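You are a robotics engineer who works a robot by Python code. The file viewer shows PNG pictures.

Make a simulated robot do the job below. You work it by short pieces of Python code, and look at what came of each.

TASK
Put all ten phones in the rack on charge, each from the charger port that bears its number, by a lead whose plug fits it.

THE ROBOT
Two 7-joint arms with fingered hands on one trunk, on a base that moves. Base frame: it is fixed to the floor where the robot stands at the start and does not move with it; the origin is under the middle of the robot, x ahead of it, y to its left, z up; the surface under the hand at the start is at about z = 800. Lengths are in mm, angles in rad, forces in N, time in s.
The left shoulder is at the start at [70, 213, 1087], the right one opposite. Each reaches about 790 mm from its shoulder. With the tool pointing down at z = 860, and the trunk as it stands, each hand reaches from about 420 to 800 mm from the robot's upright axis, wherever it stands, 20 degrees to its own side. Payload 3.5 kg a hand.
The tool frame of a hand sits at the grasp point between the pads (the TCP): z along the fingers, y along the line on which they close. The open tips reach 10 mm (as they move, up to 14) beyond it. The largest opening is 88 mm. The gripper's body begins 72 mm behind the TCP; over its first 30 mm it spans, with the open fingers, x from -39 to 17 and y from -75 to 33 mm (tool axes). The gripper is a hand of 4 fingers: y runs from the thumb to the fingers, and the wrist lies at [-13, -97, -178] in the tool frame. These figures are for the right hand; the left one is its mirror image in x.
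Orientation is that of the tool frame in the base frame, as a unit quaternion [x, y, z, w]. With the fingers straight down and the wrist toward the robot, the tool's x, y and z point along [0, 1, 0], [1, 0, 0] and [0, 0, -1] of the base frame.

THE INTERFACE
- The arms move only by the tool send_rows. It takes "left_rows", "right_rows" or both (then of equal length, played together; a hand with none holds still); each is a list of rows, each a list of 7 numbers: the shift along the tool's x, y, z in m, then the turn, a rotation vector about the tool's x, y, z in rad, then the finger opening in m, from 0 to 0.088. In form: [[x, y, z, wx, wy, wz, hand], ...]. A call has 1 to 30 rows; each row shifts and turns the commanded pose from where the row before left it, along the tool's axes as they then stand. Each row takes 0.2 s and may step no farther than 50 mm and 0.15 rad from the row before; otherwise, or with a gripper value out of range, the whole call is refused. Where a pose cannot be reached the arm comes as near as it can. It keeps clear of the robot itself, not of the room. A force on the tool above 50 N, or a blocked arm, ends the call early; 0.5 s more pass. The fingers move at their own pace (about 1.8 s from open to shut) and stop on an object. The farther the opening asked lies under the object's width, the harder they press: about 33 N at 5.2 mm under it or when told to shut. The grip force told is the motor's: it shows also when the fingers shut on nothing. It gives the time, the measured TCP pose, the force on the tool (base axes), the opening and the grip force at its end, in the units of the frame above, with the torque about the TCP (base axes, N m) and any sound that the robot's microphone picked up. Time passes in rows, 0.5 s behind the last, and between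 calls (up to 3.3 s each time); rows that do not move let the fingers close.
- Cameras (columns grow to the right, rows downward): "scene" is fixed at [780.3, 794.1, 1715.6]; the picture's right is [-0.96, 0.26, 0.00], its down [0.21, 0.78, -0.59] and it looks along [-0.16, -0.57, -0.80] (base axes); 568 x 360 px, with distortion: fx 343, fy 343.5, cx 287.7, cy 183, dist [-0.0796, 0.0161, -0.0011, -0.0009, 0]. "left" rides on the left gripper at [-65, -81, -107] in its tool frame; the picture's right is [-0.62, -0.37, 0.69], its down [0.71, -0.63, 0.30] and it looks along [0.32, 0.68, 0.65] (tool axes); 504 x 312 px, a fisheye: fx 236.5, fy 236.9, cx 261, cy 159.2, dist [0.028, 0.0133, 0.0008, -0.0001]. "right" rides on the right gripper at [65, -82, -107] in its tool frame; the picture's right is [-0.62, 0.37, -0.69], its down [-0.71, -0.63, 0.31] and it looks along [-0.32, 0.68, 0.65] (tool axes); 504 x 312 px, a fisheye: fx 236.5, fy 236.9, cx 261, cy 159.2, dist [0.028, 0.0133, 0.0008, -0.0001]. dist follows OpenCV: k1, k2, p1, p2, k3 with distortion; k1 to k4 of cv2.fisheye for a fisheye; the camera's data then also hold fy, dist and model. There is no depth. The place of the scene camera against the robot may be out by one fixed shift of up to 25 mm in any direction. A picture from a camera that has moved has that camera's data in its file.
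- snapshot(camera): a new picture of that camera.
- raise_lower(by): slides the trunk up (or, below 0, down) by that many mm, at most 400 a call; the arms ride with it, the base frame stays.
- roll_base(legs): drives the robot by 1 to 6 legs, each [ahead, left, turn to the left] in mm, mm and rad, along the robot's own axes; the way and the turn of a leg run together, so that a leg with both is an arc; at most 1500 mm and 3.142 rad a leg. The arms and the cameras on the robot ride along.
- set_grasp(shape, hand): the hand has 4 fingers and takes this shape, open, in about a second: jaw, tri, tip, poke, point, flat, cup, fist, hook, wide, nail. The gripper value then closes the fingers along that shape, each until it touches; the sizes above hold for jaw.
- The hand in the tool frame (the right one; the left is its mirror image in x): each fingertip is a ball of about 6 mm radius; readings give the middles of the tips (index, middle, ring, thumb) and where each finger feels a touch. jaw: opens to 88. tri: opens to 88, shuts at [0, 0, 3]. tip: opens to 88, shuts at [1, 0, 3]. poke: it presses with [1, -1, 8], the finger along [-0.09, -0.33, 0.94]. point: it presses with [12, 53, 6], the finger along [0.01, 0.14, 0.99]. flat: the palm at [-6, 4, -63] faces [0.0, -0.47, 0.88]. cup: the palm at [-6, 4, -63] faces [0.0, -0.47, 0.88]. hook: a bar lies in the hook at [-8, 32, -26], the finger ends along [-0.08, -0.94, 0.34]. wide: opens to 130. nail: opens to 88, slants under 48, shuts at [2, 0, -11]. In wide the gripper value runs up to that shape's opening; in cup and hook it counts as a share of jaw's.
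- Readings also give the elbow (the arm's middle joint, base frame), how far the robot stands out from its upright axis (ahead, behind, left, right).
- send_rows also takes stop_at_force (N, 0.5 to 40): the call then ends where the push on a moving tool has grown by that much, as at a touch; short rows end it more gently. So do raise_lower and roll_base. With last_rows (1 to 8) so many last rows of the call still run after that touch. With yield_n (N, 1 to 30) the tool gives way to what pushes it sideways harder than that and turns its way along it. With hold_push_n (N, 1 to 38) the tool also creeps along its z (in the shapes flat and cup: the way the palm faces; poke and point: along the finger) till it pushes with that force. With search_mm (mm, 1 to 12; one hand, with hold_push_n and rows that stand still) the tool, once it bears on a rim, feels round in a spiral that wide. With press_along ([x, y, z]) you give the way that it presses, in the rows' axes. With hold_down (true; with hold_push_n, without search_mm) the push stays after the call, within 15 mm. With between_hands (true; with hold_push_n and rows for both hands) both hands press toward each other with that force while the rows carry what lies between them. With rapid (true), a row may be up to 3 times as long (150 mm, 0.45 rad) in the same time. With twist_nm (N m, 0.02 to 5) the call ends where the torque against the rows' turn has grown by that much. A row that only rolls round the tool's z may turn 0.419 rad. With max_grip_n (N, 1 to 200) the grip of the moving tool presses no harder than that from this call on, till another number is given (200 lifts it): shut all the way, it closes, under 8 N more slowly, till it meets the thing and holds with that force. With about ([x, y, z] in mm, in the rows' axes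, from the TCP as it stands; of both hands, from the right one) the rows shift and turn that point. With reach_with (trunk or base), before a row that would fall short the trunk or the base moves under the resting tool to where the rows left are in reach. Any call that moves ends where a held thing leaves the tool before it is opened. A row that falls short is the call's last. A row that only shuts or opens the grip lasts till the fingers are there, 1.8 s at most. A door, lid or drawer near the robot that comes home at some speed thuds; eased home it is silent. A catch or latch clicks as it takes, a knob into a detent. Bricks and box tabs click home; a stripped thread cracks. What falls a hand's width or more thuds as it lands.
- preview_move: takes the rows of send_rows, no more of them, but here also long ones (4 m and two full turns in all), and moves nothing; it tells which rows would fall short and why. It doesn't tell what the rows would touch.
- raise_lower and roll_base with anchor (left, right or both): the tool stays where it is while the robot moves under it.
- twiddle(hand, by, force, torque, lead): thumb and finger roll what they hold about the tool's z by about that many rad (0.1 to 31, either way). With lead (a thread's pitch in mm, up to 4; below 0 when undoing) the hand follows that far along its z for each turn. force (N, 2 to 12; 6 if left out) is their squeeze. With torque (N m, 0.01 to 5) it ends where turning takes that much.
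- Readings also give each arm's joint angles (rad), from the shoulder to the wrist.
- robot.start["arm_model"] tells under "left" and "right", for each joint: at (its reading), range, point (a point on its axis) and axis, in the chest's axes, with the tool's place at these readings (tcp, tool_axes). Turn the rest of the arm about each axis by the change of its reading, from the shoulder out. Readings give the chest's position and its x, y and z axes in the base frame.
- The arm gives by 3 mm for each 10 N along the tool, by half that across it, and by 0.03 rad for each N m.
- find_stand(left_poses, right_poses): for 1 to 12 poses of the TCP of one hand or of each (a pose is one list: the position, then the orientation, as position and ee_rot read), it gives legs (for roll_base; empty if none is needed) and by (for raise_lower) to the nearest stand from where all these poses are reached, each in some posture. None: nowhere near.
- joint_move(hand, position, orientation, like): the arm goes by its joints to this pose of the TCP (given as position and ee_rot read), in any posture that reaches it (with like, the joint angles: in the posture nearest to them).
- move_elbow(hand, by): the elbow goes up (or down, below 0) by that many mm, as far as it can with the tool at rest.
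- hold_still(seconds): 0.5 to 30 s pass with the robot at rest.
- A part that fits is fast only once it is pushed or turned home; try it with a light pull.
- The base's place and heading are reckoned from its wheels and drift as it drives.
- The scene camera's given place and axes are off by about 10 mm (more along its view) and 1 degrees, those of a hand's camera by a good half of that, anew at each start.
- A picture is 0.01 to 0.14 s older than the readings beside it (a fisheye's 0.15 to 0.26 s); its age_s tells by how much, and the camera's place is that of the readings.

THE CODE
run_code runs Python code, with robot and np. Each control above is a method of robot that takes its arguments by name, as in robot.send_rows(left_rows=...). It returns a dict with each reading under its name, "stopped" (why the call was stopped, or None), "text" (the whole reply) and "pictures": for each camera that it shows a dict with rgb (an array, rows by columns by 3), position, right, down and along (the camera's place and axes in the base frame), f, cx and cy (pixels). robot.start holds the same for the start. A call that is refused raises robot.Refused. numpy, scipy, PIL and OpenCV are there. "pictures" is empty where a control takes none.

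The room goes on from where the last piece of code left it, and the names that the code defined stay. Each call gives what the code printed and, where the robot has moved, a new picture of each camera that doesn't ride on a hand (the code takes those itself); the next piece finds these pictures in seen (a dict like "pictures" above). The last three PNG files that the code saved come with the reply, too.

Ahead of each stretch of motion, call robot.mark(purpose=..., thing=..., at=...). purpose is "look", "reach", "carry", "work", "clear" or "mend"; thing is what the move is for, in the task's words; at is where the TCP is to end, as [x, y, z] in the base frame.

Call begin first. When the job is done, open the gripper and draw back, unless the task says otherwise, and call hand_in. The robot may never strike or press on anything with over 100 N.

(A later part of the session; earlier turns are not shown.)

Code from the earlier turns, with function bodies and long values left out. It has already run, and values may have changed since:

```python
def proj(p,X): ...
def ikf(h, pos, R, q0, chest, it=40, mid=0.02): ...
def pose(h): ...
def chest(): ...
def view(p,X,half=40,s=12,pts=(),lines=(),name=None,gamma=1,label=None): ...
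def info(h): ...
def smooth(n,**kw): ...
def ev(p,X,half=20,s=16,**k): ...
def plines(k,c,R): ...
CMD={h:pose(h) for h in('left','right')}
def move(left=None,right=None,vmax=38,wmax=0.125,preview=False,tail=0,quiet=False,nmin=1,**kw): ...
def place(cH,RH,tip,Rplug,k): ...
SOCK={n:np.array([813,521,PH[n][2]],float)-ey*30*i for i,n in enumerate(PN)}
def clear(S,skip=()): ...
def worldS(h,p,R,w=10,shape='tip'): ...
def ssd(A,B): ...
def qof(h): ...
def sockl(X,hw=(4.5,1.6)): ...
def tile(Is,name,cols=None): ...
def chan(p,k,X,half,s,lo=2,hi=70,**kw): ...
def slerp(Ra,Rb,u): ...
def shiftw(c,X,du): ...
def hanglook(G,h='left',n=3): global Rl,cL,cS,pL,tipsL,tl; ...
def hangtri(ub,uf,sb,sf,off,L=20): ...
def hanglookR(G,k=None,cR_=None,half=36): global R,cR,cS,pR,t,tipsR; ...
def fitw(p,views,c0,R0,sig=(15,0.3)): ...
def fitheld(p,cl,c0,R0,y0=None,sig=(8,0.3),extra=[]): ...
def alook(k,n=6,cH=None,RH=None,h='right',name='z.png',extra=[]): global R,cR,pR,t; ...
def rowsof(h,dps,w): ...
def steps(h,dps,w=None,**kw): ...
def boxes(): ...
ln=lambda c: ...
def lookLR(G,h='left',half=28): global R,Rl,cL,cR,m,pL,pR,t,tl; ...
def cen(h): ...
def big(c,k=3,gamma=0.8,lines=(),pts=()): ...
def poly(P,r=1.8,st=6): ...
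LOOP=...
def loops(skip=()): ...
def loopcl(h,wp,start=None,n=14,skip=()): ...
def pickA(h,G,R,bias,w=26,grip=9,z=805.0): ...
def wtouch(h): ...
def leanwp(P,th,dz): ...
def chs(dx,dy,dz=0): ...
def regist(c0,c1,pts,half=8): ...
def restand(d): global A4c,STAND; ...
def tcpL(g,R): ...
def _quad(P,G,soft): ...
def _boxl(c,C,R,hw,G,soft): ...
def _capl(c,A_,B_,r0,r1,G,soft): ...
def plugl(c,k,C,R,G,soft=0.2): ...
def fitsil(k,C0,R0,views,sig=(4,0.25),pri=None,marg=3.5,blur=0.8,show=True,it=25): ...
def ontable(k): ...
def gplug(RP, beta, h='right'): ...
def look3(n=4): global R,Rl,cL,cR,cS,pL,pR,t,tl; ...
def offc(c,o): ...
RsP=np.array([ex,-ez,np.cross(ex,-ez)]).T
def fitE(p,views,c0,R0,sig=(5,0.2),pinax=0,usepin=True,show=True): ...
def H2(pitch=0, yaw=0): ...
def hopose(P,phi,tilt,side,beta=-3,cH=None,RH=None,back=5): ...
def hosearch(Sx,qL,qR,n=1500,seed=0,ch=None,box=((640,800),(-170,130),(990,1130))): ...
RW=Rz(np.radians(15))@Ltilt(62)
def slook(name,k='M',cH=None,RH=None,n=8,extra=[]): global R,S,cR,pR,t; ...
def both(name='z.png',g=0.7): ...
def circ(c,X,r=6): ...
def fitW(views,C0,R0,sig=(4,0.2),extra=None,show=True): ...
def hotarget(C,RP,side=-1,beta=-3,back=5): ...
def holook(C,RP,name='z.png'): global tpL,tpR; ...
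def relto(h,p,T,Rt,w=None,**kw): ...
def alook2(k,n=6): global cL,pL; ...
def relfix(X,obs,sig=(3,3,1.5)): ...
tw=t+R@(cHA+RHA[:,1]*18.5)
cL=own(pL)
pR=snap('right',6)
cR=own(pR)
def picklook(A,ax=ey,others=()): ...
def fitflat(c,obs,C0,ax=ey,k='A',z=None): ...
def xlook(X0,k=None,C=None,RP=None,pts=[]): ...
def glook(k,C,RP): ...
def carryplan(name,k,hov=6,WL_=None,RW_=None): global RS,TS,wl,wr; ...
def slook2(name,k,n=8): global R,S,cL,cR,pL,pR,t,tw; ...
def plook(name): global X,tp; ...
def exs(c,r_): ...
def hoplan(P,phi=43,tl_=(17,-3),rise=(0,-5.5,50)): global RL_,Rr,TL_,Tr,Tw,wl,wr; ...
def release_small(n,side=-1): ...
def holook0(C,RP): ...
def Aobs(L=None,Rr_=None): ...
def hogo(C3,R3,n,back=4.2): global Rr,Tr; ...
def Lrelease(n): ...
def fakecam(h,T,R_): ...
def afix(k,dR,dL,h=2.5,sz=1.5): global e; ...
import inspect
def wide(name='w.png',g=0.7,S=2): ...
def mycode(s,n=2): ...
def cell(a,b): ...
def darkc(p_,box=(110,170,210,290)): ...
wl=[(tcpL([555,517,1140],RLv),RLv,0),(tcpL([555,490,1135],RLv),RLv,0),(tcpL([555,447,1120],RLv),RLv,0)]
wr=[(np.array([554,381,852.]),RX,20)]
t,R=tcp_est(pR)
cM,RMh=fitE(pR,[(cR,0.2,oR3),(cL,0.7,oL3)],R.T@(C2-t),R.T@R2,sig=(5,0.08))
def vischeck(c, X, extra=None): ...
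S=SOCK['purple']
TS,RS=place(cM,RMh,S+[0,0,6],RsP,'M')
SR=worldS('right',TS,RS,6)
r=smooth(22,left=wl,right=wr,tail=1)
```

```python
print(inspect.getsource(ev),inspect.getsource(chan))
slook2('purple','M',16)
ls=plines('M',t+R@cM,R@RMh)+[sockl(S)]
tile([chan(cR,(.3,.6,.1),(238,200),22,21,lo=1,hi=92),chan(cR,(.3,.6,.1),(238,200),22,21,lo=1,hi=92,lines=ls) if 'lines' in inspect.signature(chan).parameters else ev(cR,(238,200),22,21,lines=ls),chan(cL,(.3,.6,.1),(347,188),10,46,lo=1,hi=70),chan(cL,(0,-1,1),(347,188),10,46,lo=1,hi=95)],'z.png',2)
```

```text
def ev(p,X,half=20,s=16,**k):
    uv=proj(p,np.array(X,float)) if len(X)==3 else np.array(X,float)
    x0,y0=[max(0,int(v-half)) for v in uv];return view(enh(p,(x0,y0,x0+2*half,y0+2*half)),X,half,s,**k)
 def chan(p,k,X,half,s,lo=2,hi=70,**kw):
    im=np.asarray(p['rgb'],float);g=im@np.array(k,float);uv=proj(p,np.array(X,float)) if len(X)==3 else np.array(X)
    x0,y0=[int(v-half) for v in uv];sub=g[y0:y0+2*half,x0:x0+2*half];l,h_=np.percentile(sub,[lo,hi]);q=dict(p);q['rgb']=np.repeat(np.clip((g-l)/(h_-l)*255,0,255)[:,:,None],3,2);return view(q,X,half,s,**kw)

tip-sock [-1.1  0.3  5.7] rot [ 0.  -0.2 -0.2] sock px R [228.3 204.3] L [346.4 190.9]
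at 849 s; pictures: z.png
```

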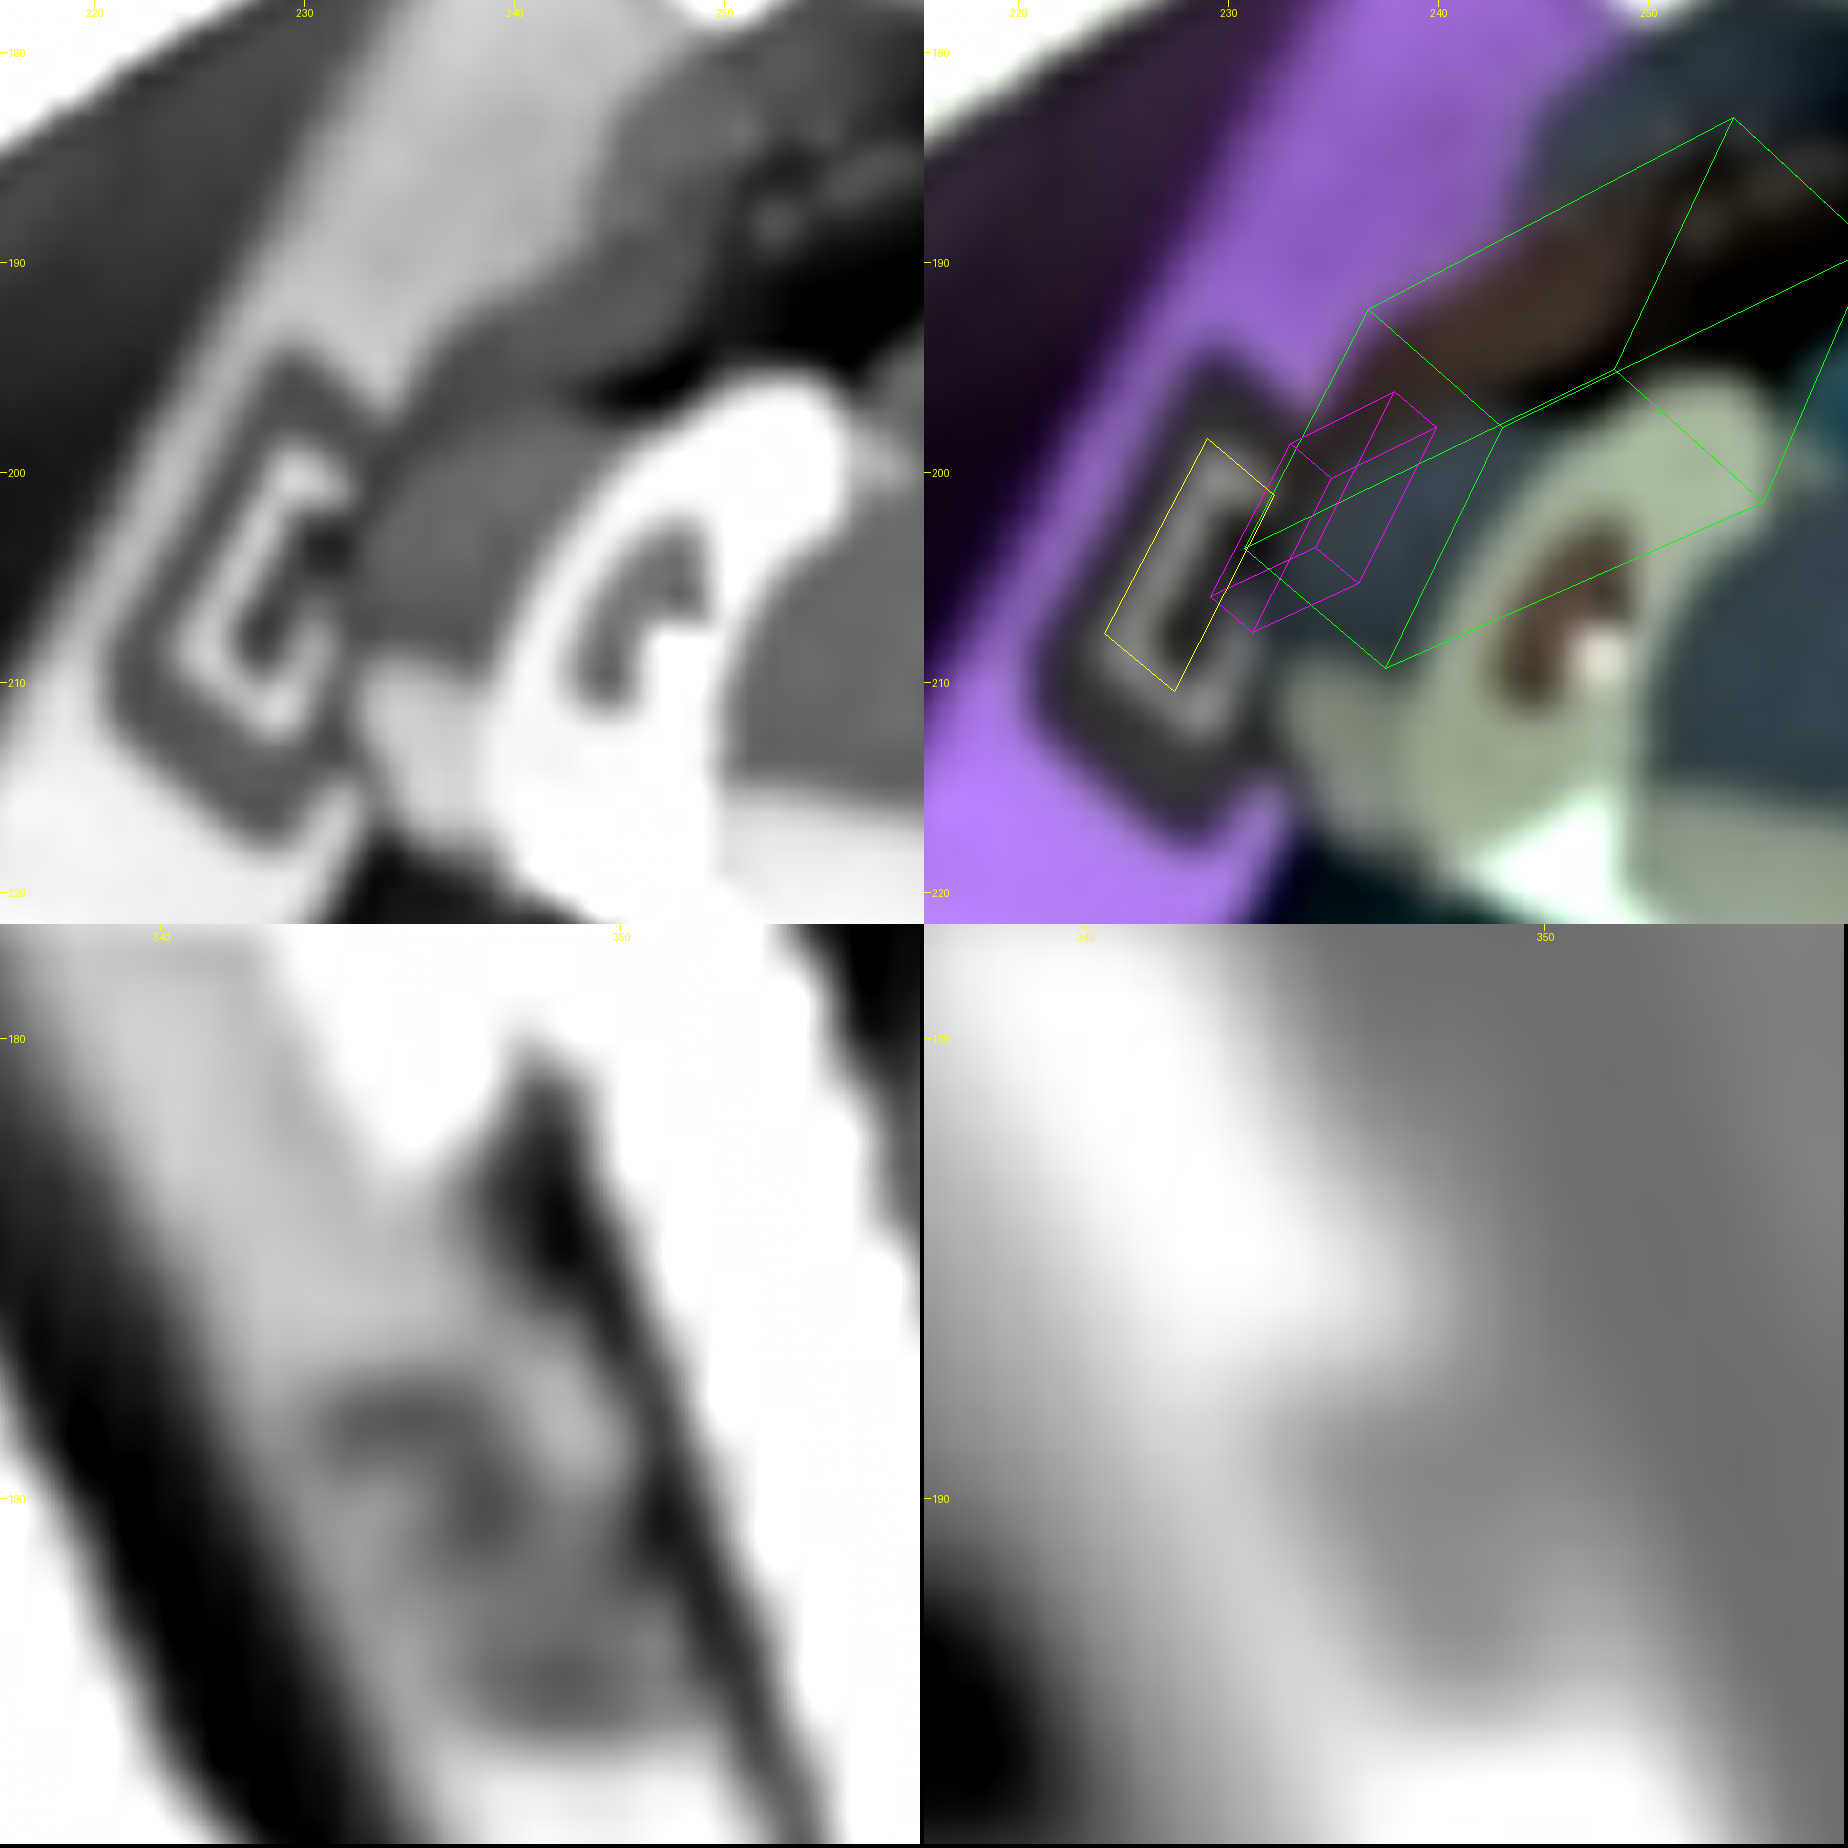

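```python
d=relfix(S+[0,0,3],[(cR,(-1.1,-0.1),0.4),(cL,(-0.6,-0.35),0.5)],sig=(3,3,1.0));e=tw-S+d;print(e)
robot.mark(purpose='work',thing='small plug into phone 4',at=(TS-[0,0,12]).round().tolist())
r=steps('right',[[-e[0]/2,-e[1]/2,-2],[-e[0]/2,-e[1]/2,-(e[2]-1.2)+2],[0,0,0]],0)
def slook3(name,k,n=12):
    slook2(name,k,n);ls=plines(k,t+R@cM,R@RMh)+[sockl(S)];X=S+[0,0,5]
    tile([chan(cR,(.3,.6,.1),(238,200),22,21,lo=1,hi=92),ev(cR,(238,200),22,21,lines=ls),chan(cL,(.3,.6,.1),X,10,46,lo=1,hi=70),view(cL,X,10,46,gamma=0.6,lines=ls)],'z.png',2)
slook3('purple','M')
```

```text
fix [-0.4  0.8 -0. ] sd [0.7 0.5 0.9] res [ 0.1 -0.4  0.5  1.1]
[-1.49  1.06  5.69]
t 850.1 stopped=None
 right p=[809.3, 368.6, 973.8] F=[-0.2, 0.5, 0.5] w=6.2 g=9.0 q=[ 2.11  0.15  0.48  1.26  0.41 -0.11 -0.18]
   touch [[0.9, 6.6, 2.9], None, None, [0.4, -5.9, 3.1]]
  tips [[1.7, 9.7, 2.5], [-0.4, -9.2, 2.7]] mid [809.8 369.5 971.3] touch [[0.9, 6.6, 2.9], None, None, [0.4, -5.9, 3.1]]
tip-sock [ 0.1 -0.2  1.3] rot [ 0.  -0.2 -0.2] sock px R [230.7 203.5] L [346.5 190.9]
at 850 s; pictures: scene, z.png
```

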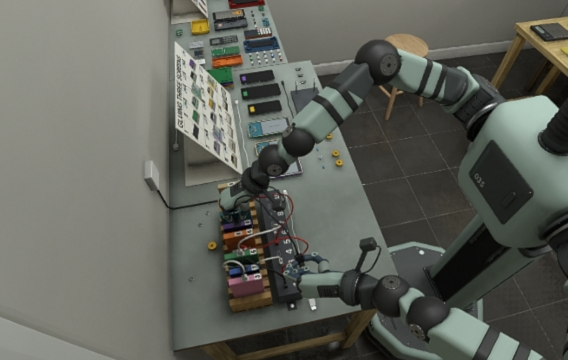

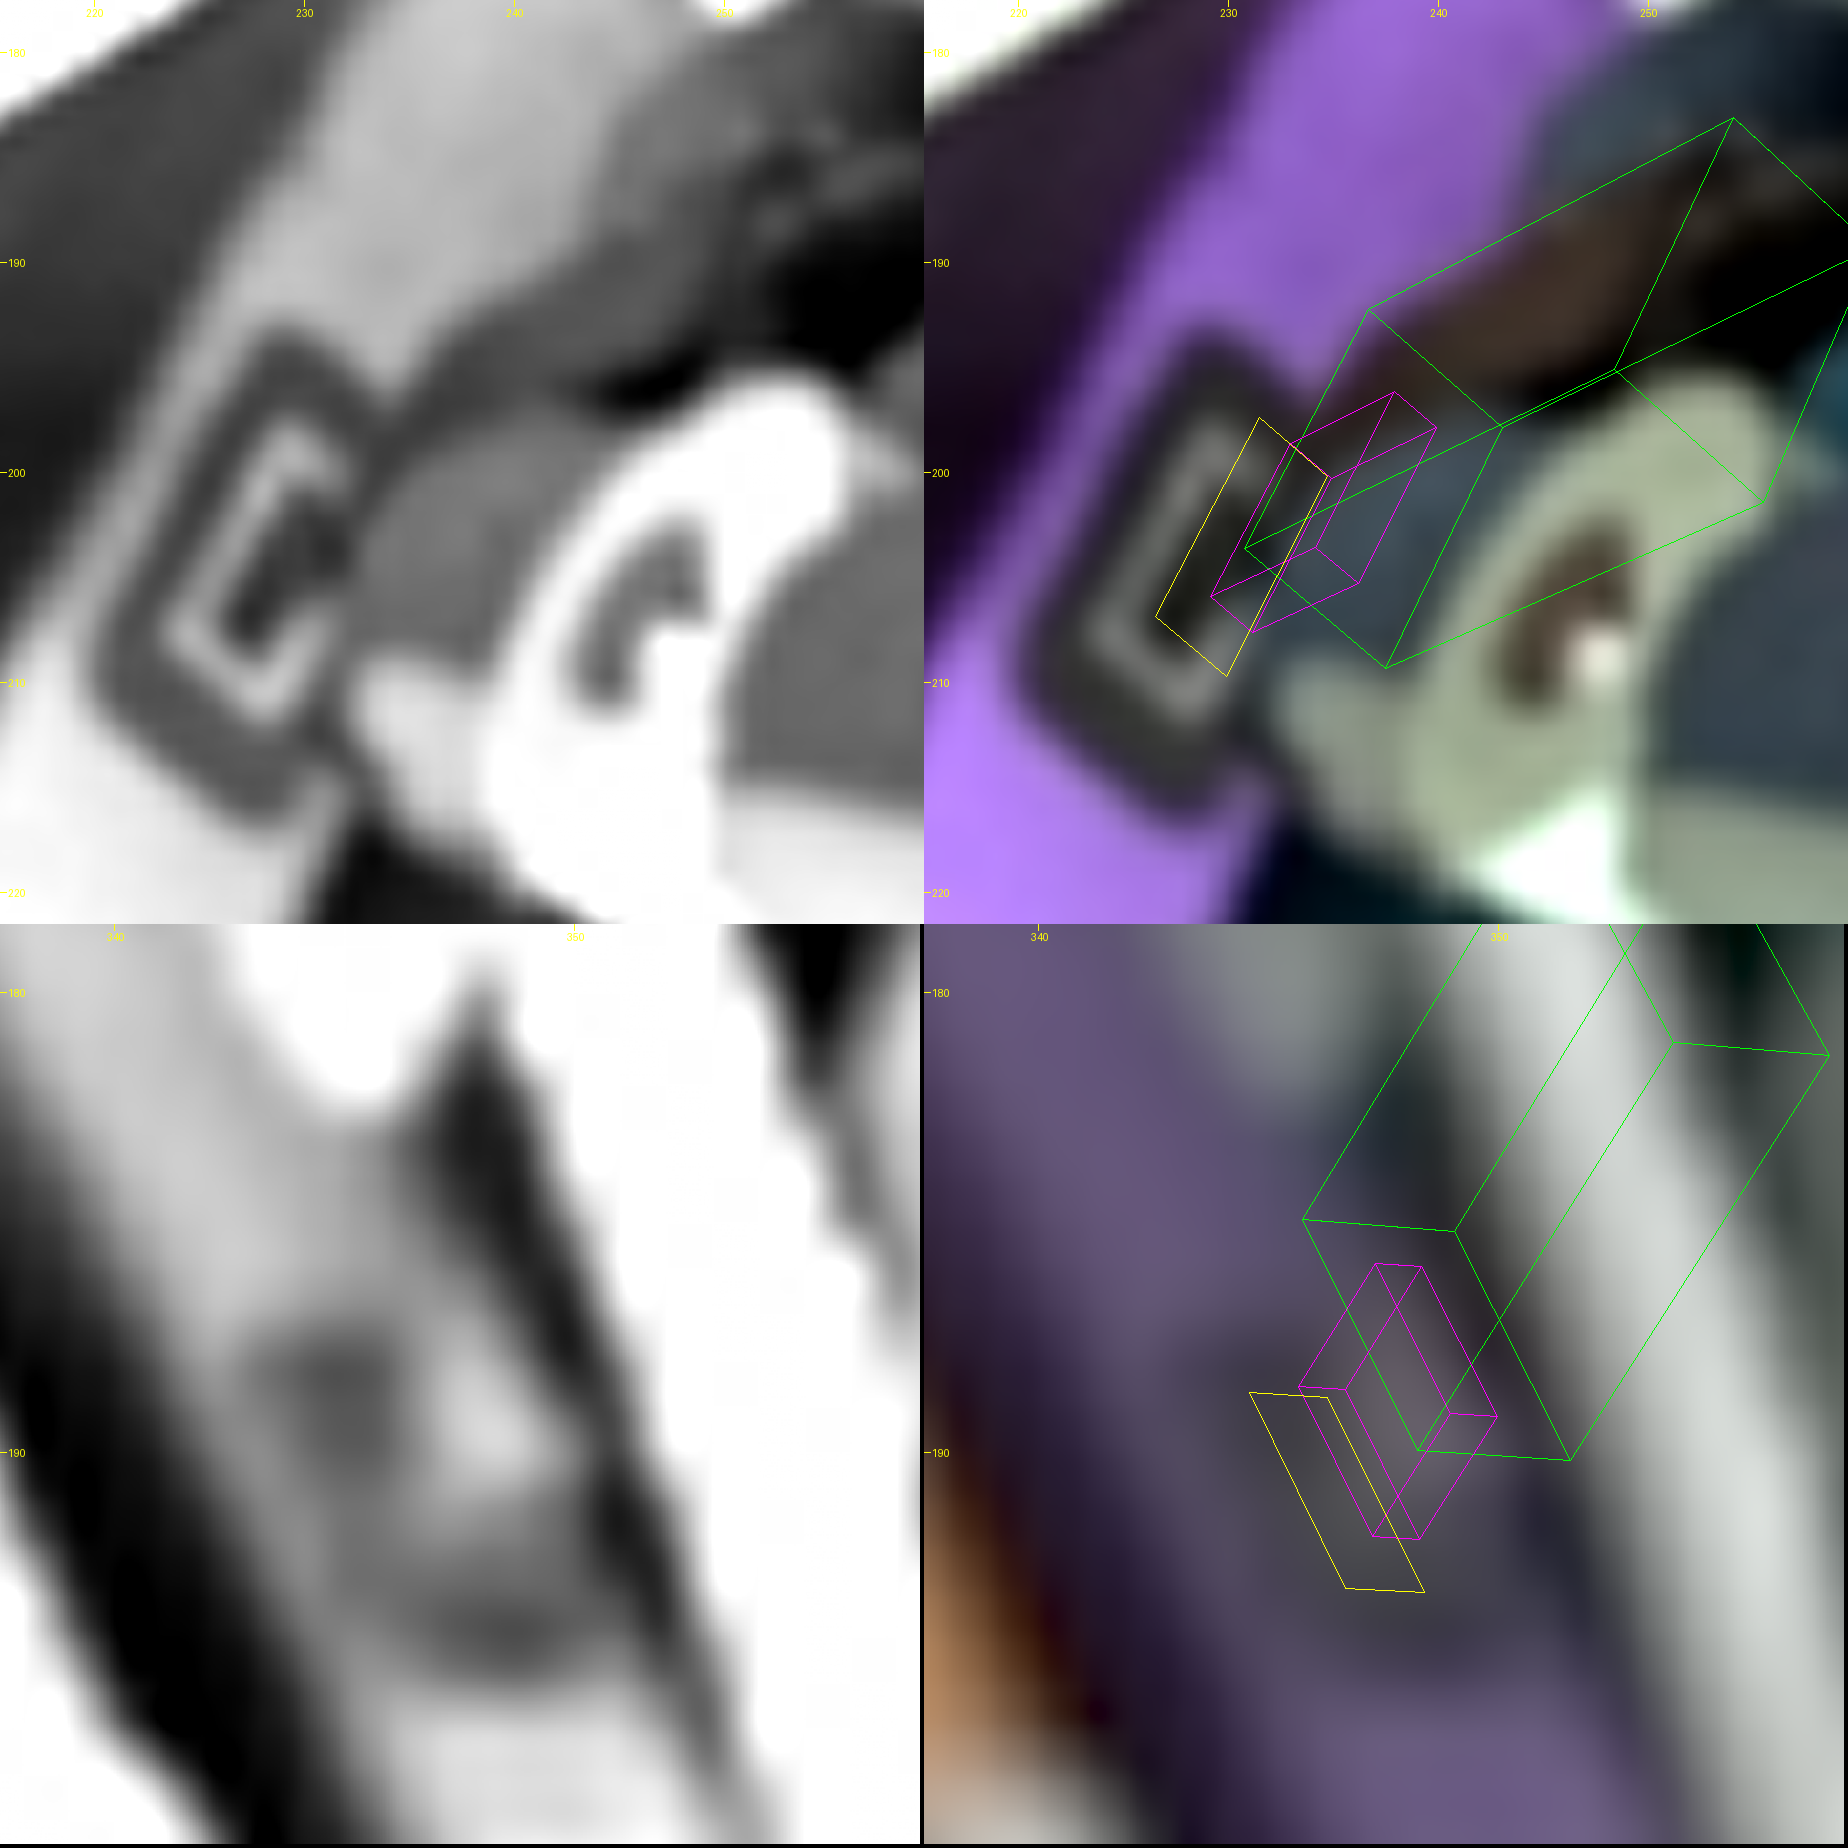

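```python
d=relfix(S+[0,0,3],[(cR,(1.7,0.2),0.4),(cL,(0.25,-1.0),0.5)],sig=(3,3,1.5));e=tw-S+d;print(e)
for c in (cR,cL): print(np.stack([proj(c,S+e_)-proj(c,S) for e_ in np.eye(3)],1))
print(CMD['right'][0],t,pose('right')[0],pR.get('age_s'))
```

```text
fix [ 0.6 -1.   0.3] sd [0.9 0.6 1.1] res [ 0.1 -0.4  0.5  1.1]
[ 0.72 -1.27  1.67]
[[ 0.5  -1.06  0.83]
 [-1.09 -0.84 -0.4 ]]
[[-0.25 -0.52  0.29]
 [-0.47 -0.01 -0.46]]
[811.23 368.58 973.94] [809.74 369.41 973.74] [809.3 368.6 973.8] 0.223
at 850 s; pictures: none, as the robot has not moved
```

```python
r=steps('right',[[-0.3,0.6,-0.9],[-0.2,0.4,-1.0],[0,0,0],[0,0,0]],0);slook3('purple','M')
```

```text
t 851.0 stopped=None
 right p=[808.7, 370.0, 972.3] F=[0.57, -0.47, 0.54] w=6.3 g=9.0 q=[ 2.11  0.15  0.48  1.26  0.41 -0.11 -0.18]
   touch [[0.2, 6.3, 2.6], None, None, [0.7, -4.4, 1.9]]
  tips [[1.7, 9.7, 2.5], [-0.4, -9.2, 2.7]] mid [809.2 370.9 969.8] touch [[0.2, 6.3, 2.6], None, None, [0.7, -4.4, 1.9]]
tip-sock [-0.2  0.9 -0. ] rot [ 0.  -0.2 -0.2] sock px R [233.2 203.7] L [346.5 190.9]
at 851 s; pictures: scene, z.png
```

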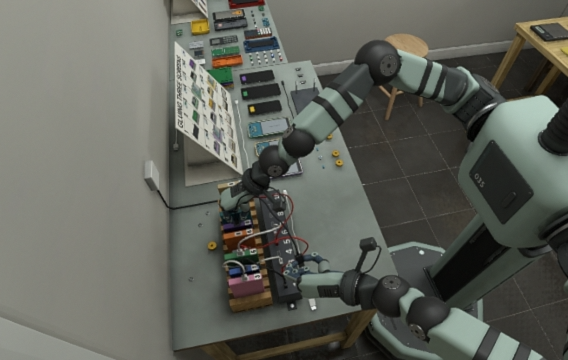

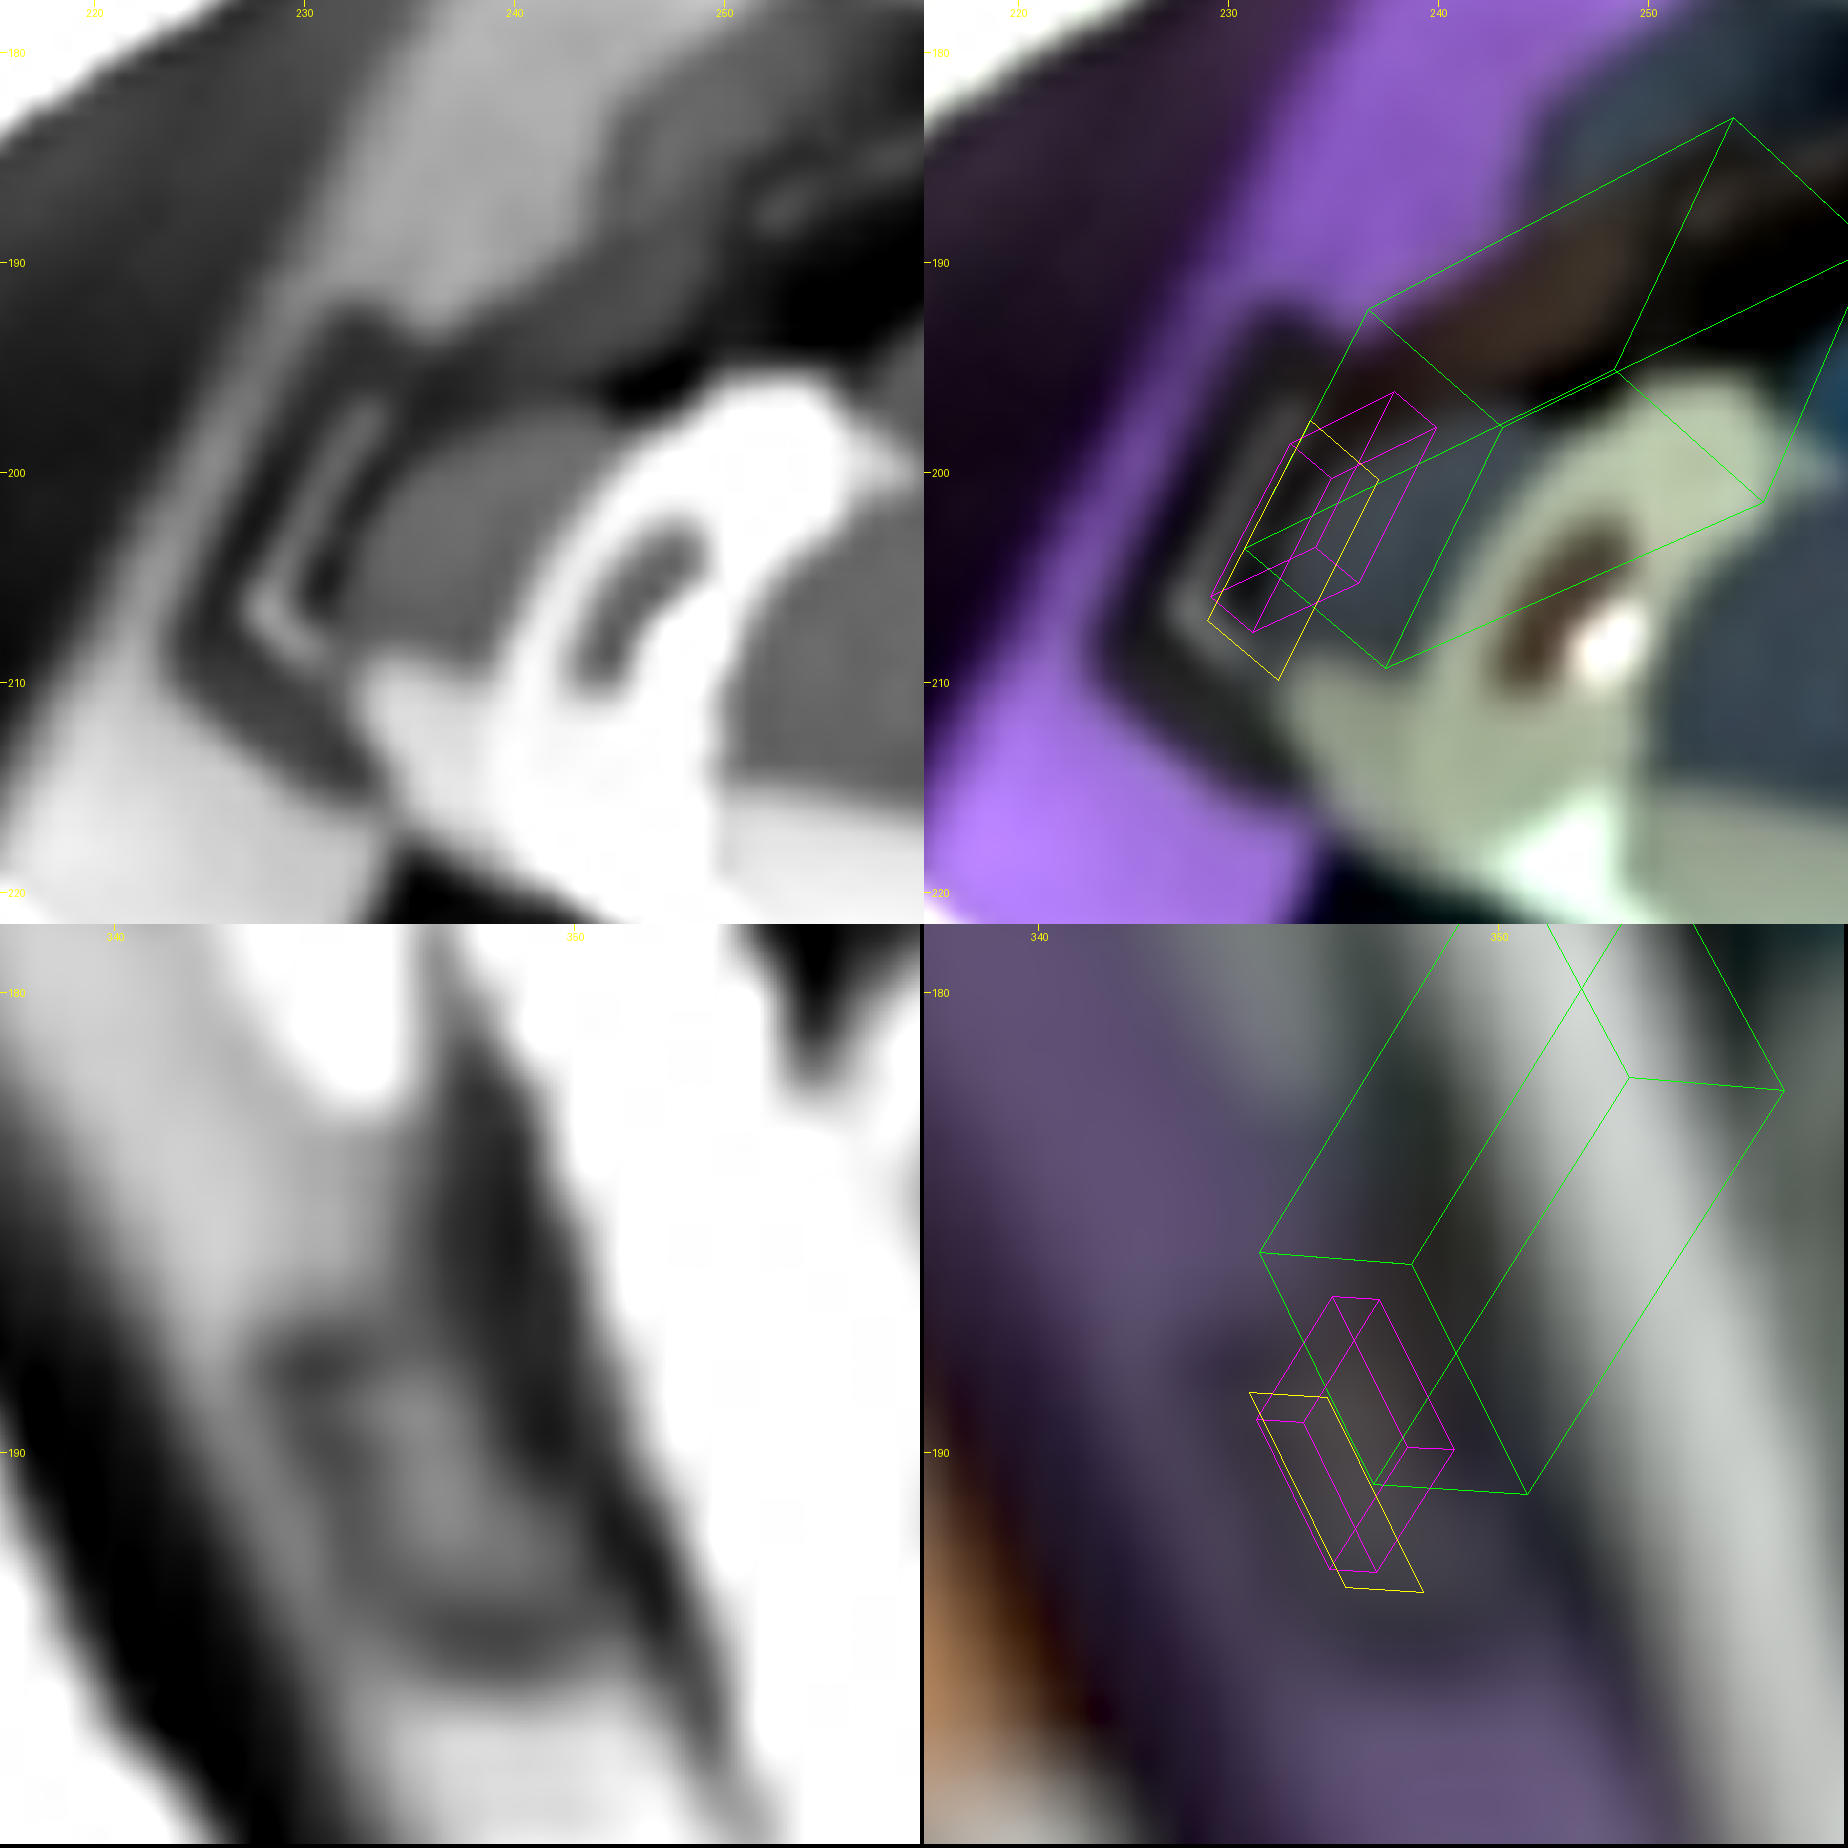

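```python
r=steps('right',[[0,0,-1.5]]*5,0,stop_at_force=3.5,max_grip_n=10);print(r.get('heard'));slook3('purple','M')
```

```text
t 852.6 stopped=stopped in row 5 (right hand): the force on the tool changed by as much as was asked; the commanded pose now lies on the row's line, as far along as the tool got
 right p=[809.6, 371.5, 970.6] F=[0.4, 0.4, 1.7] w=6.6 g=9.7 q=[ 2.1   0.15  0.48  1.26  0.41 -0.11 -0.18]
   touch [[1.6, 5.6, 2.8], None, None, [1.0, -4.9, 2.0]]
  tips [[2.3, 9.2, 2.3], [1.6, -8.9, 1.7]] mid [810.  373.6 968.8] touch [[1.6, 5.6, 2.8], None, None, [1.0, -4.9, 2.0]]
None
tip-sock [-1.   1.9 -1.8] rot [ 0.  -0.2 -0.2] sock px R [236.1 202.8] L [346.2 190.7]
at 853 s; pictures: scene, z.png
```

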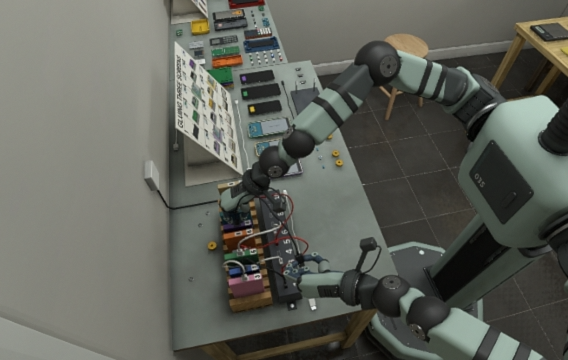

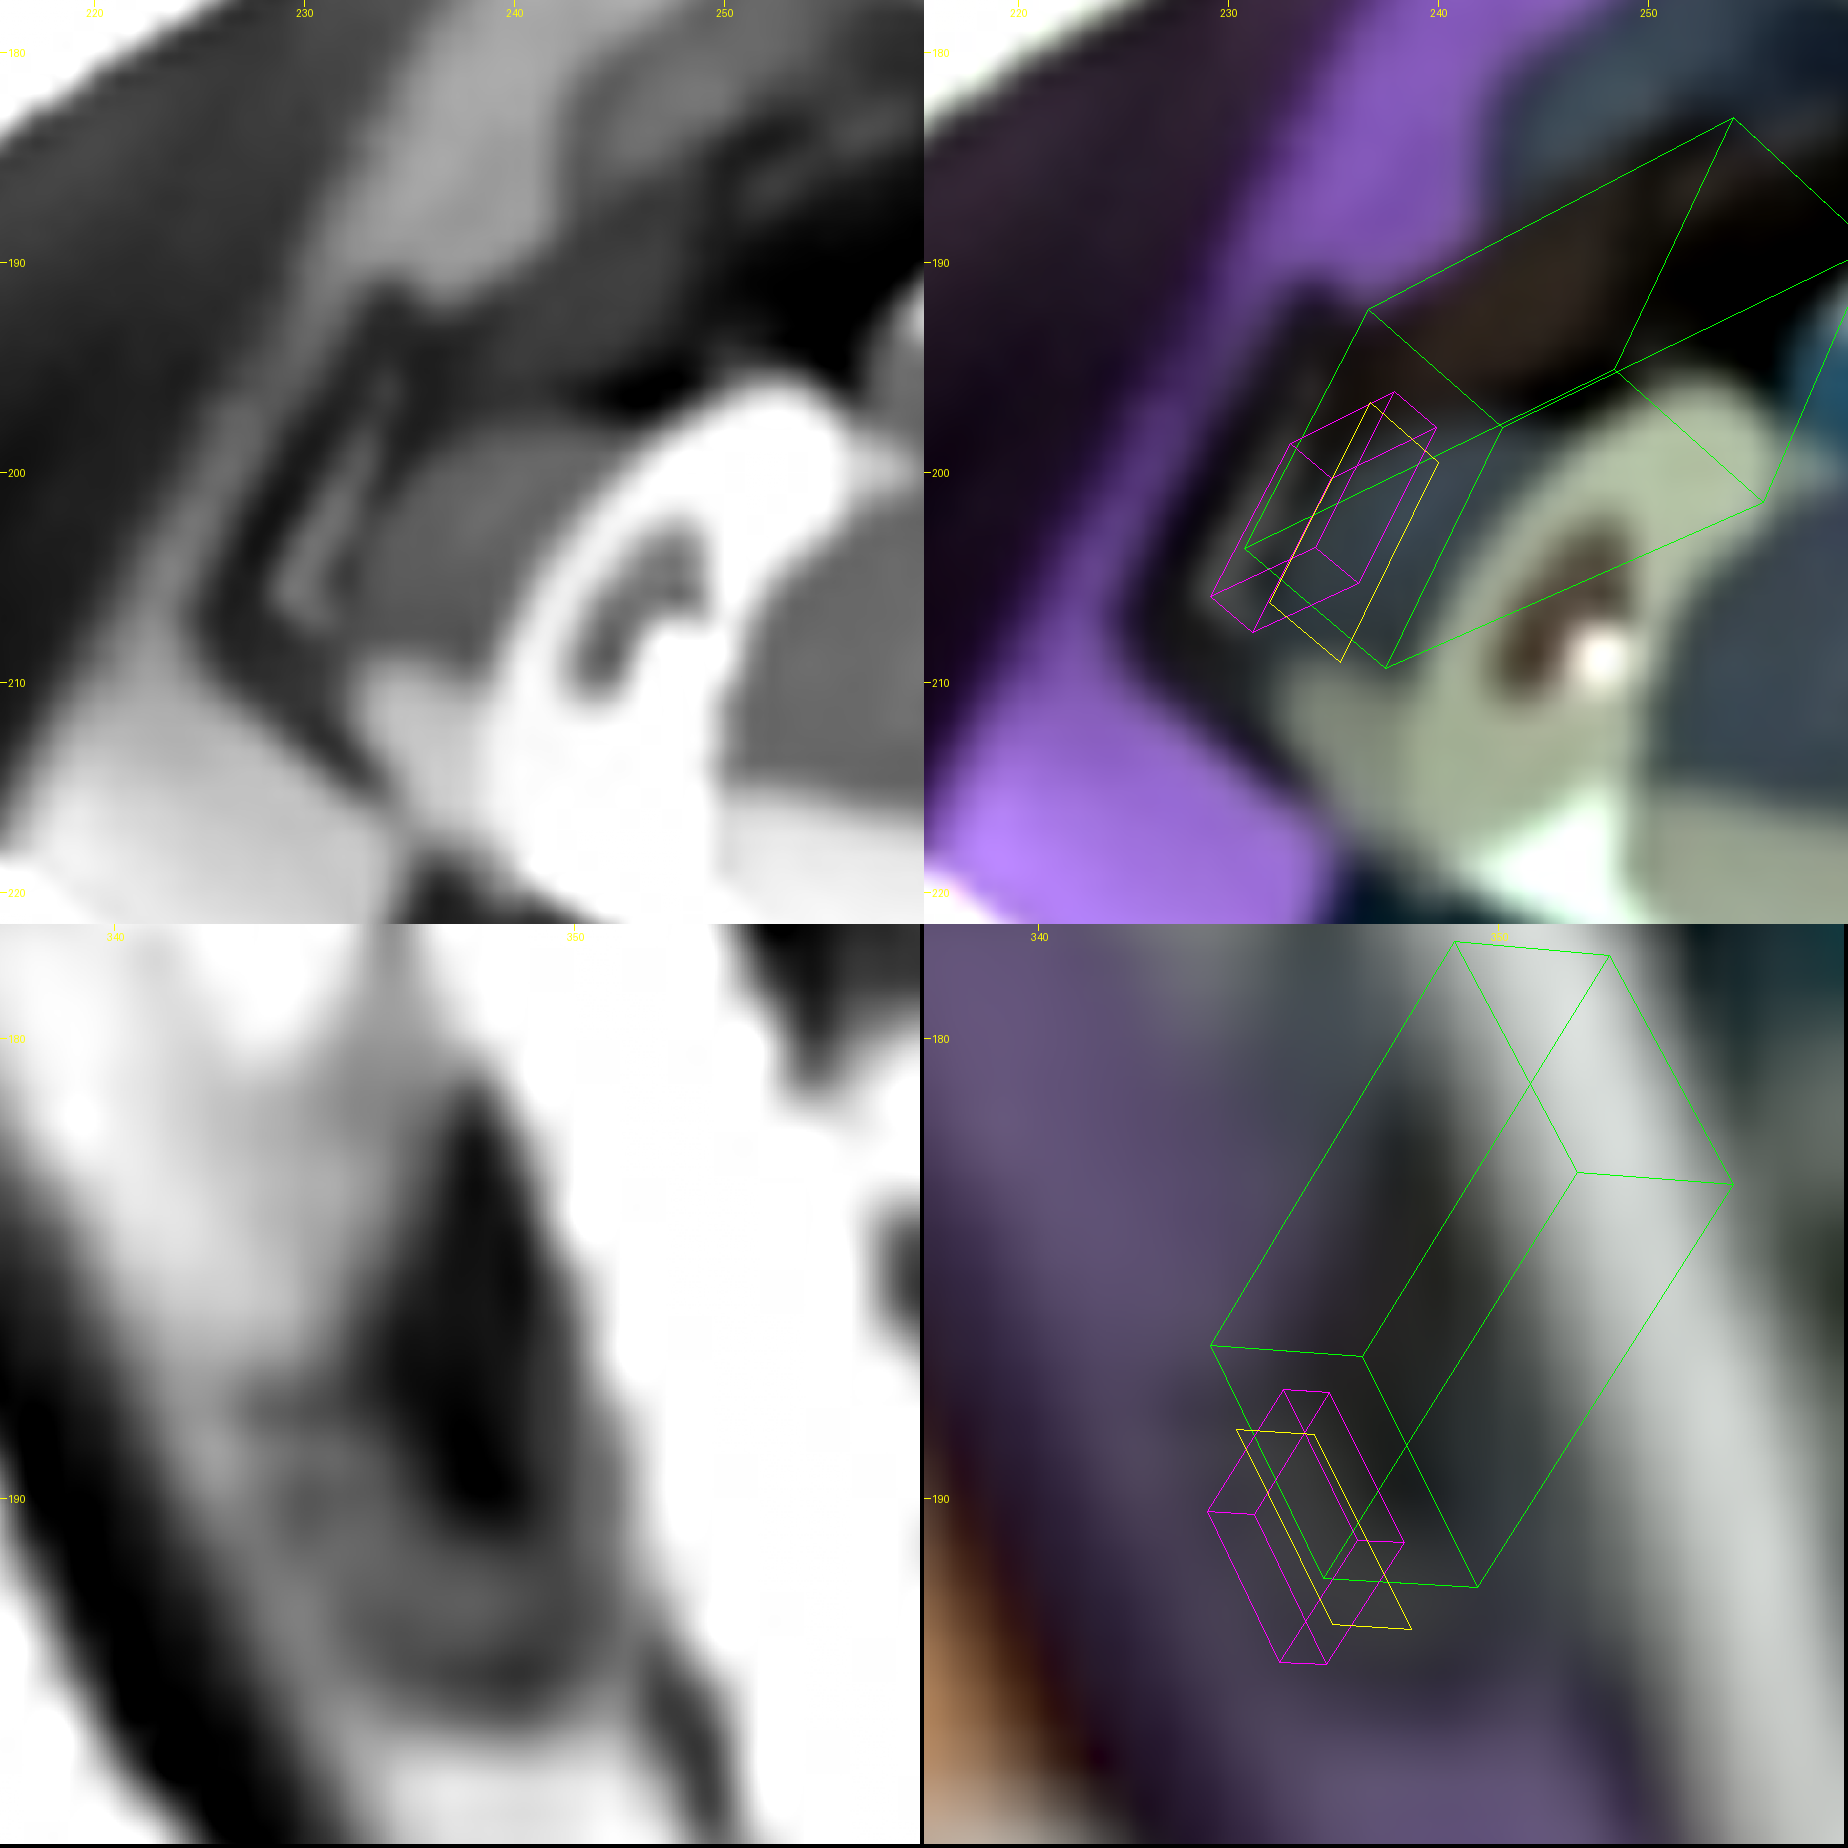

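```python
r=steps('right',[[0,0,-2]]*3+[[0,0,0]],0,max_grip_n=11);print(r.get('heard'));slook3('purple','M')
```

```text
t 853.5 stopped=None
 right p=[811.1, 370.8, 969.1] F=[0.4, -0.3, 8.2] w=6.6 g=10.6 q=[ 2.09  0.15  0.48  1.24  0.4  -0.11 -0.18]
   touch [[1.6, 5.3, 2.6], None, None, [2.1, -5.9, 2.9]]
  tips [[0.9, 8.5, 2.2], [2.3, -9.3, 3.5]] mid [811.  372.7 966.4] touch [[1.6, 5.3, 2.6], None, None, [2.1, -5.9, 2.9]]
None
tip-sock [ 1.   1.8 -3.1] rot [ 0.3 -0.1 -0.2] sock px R [236.2 204.5] L [346.  190.8]
at 854 s; pictures: scene, z.png
```

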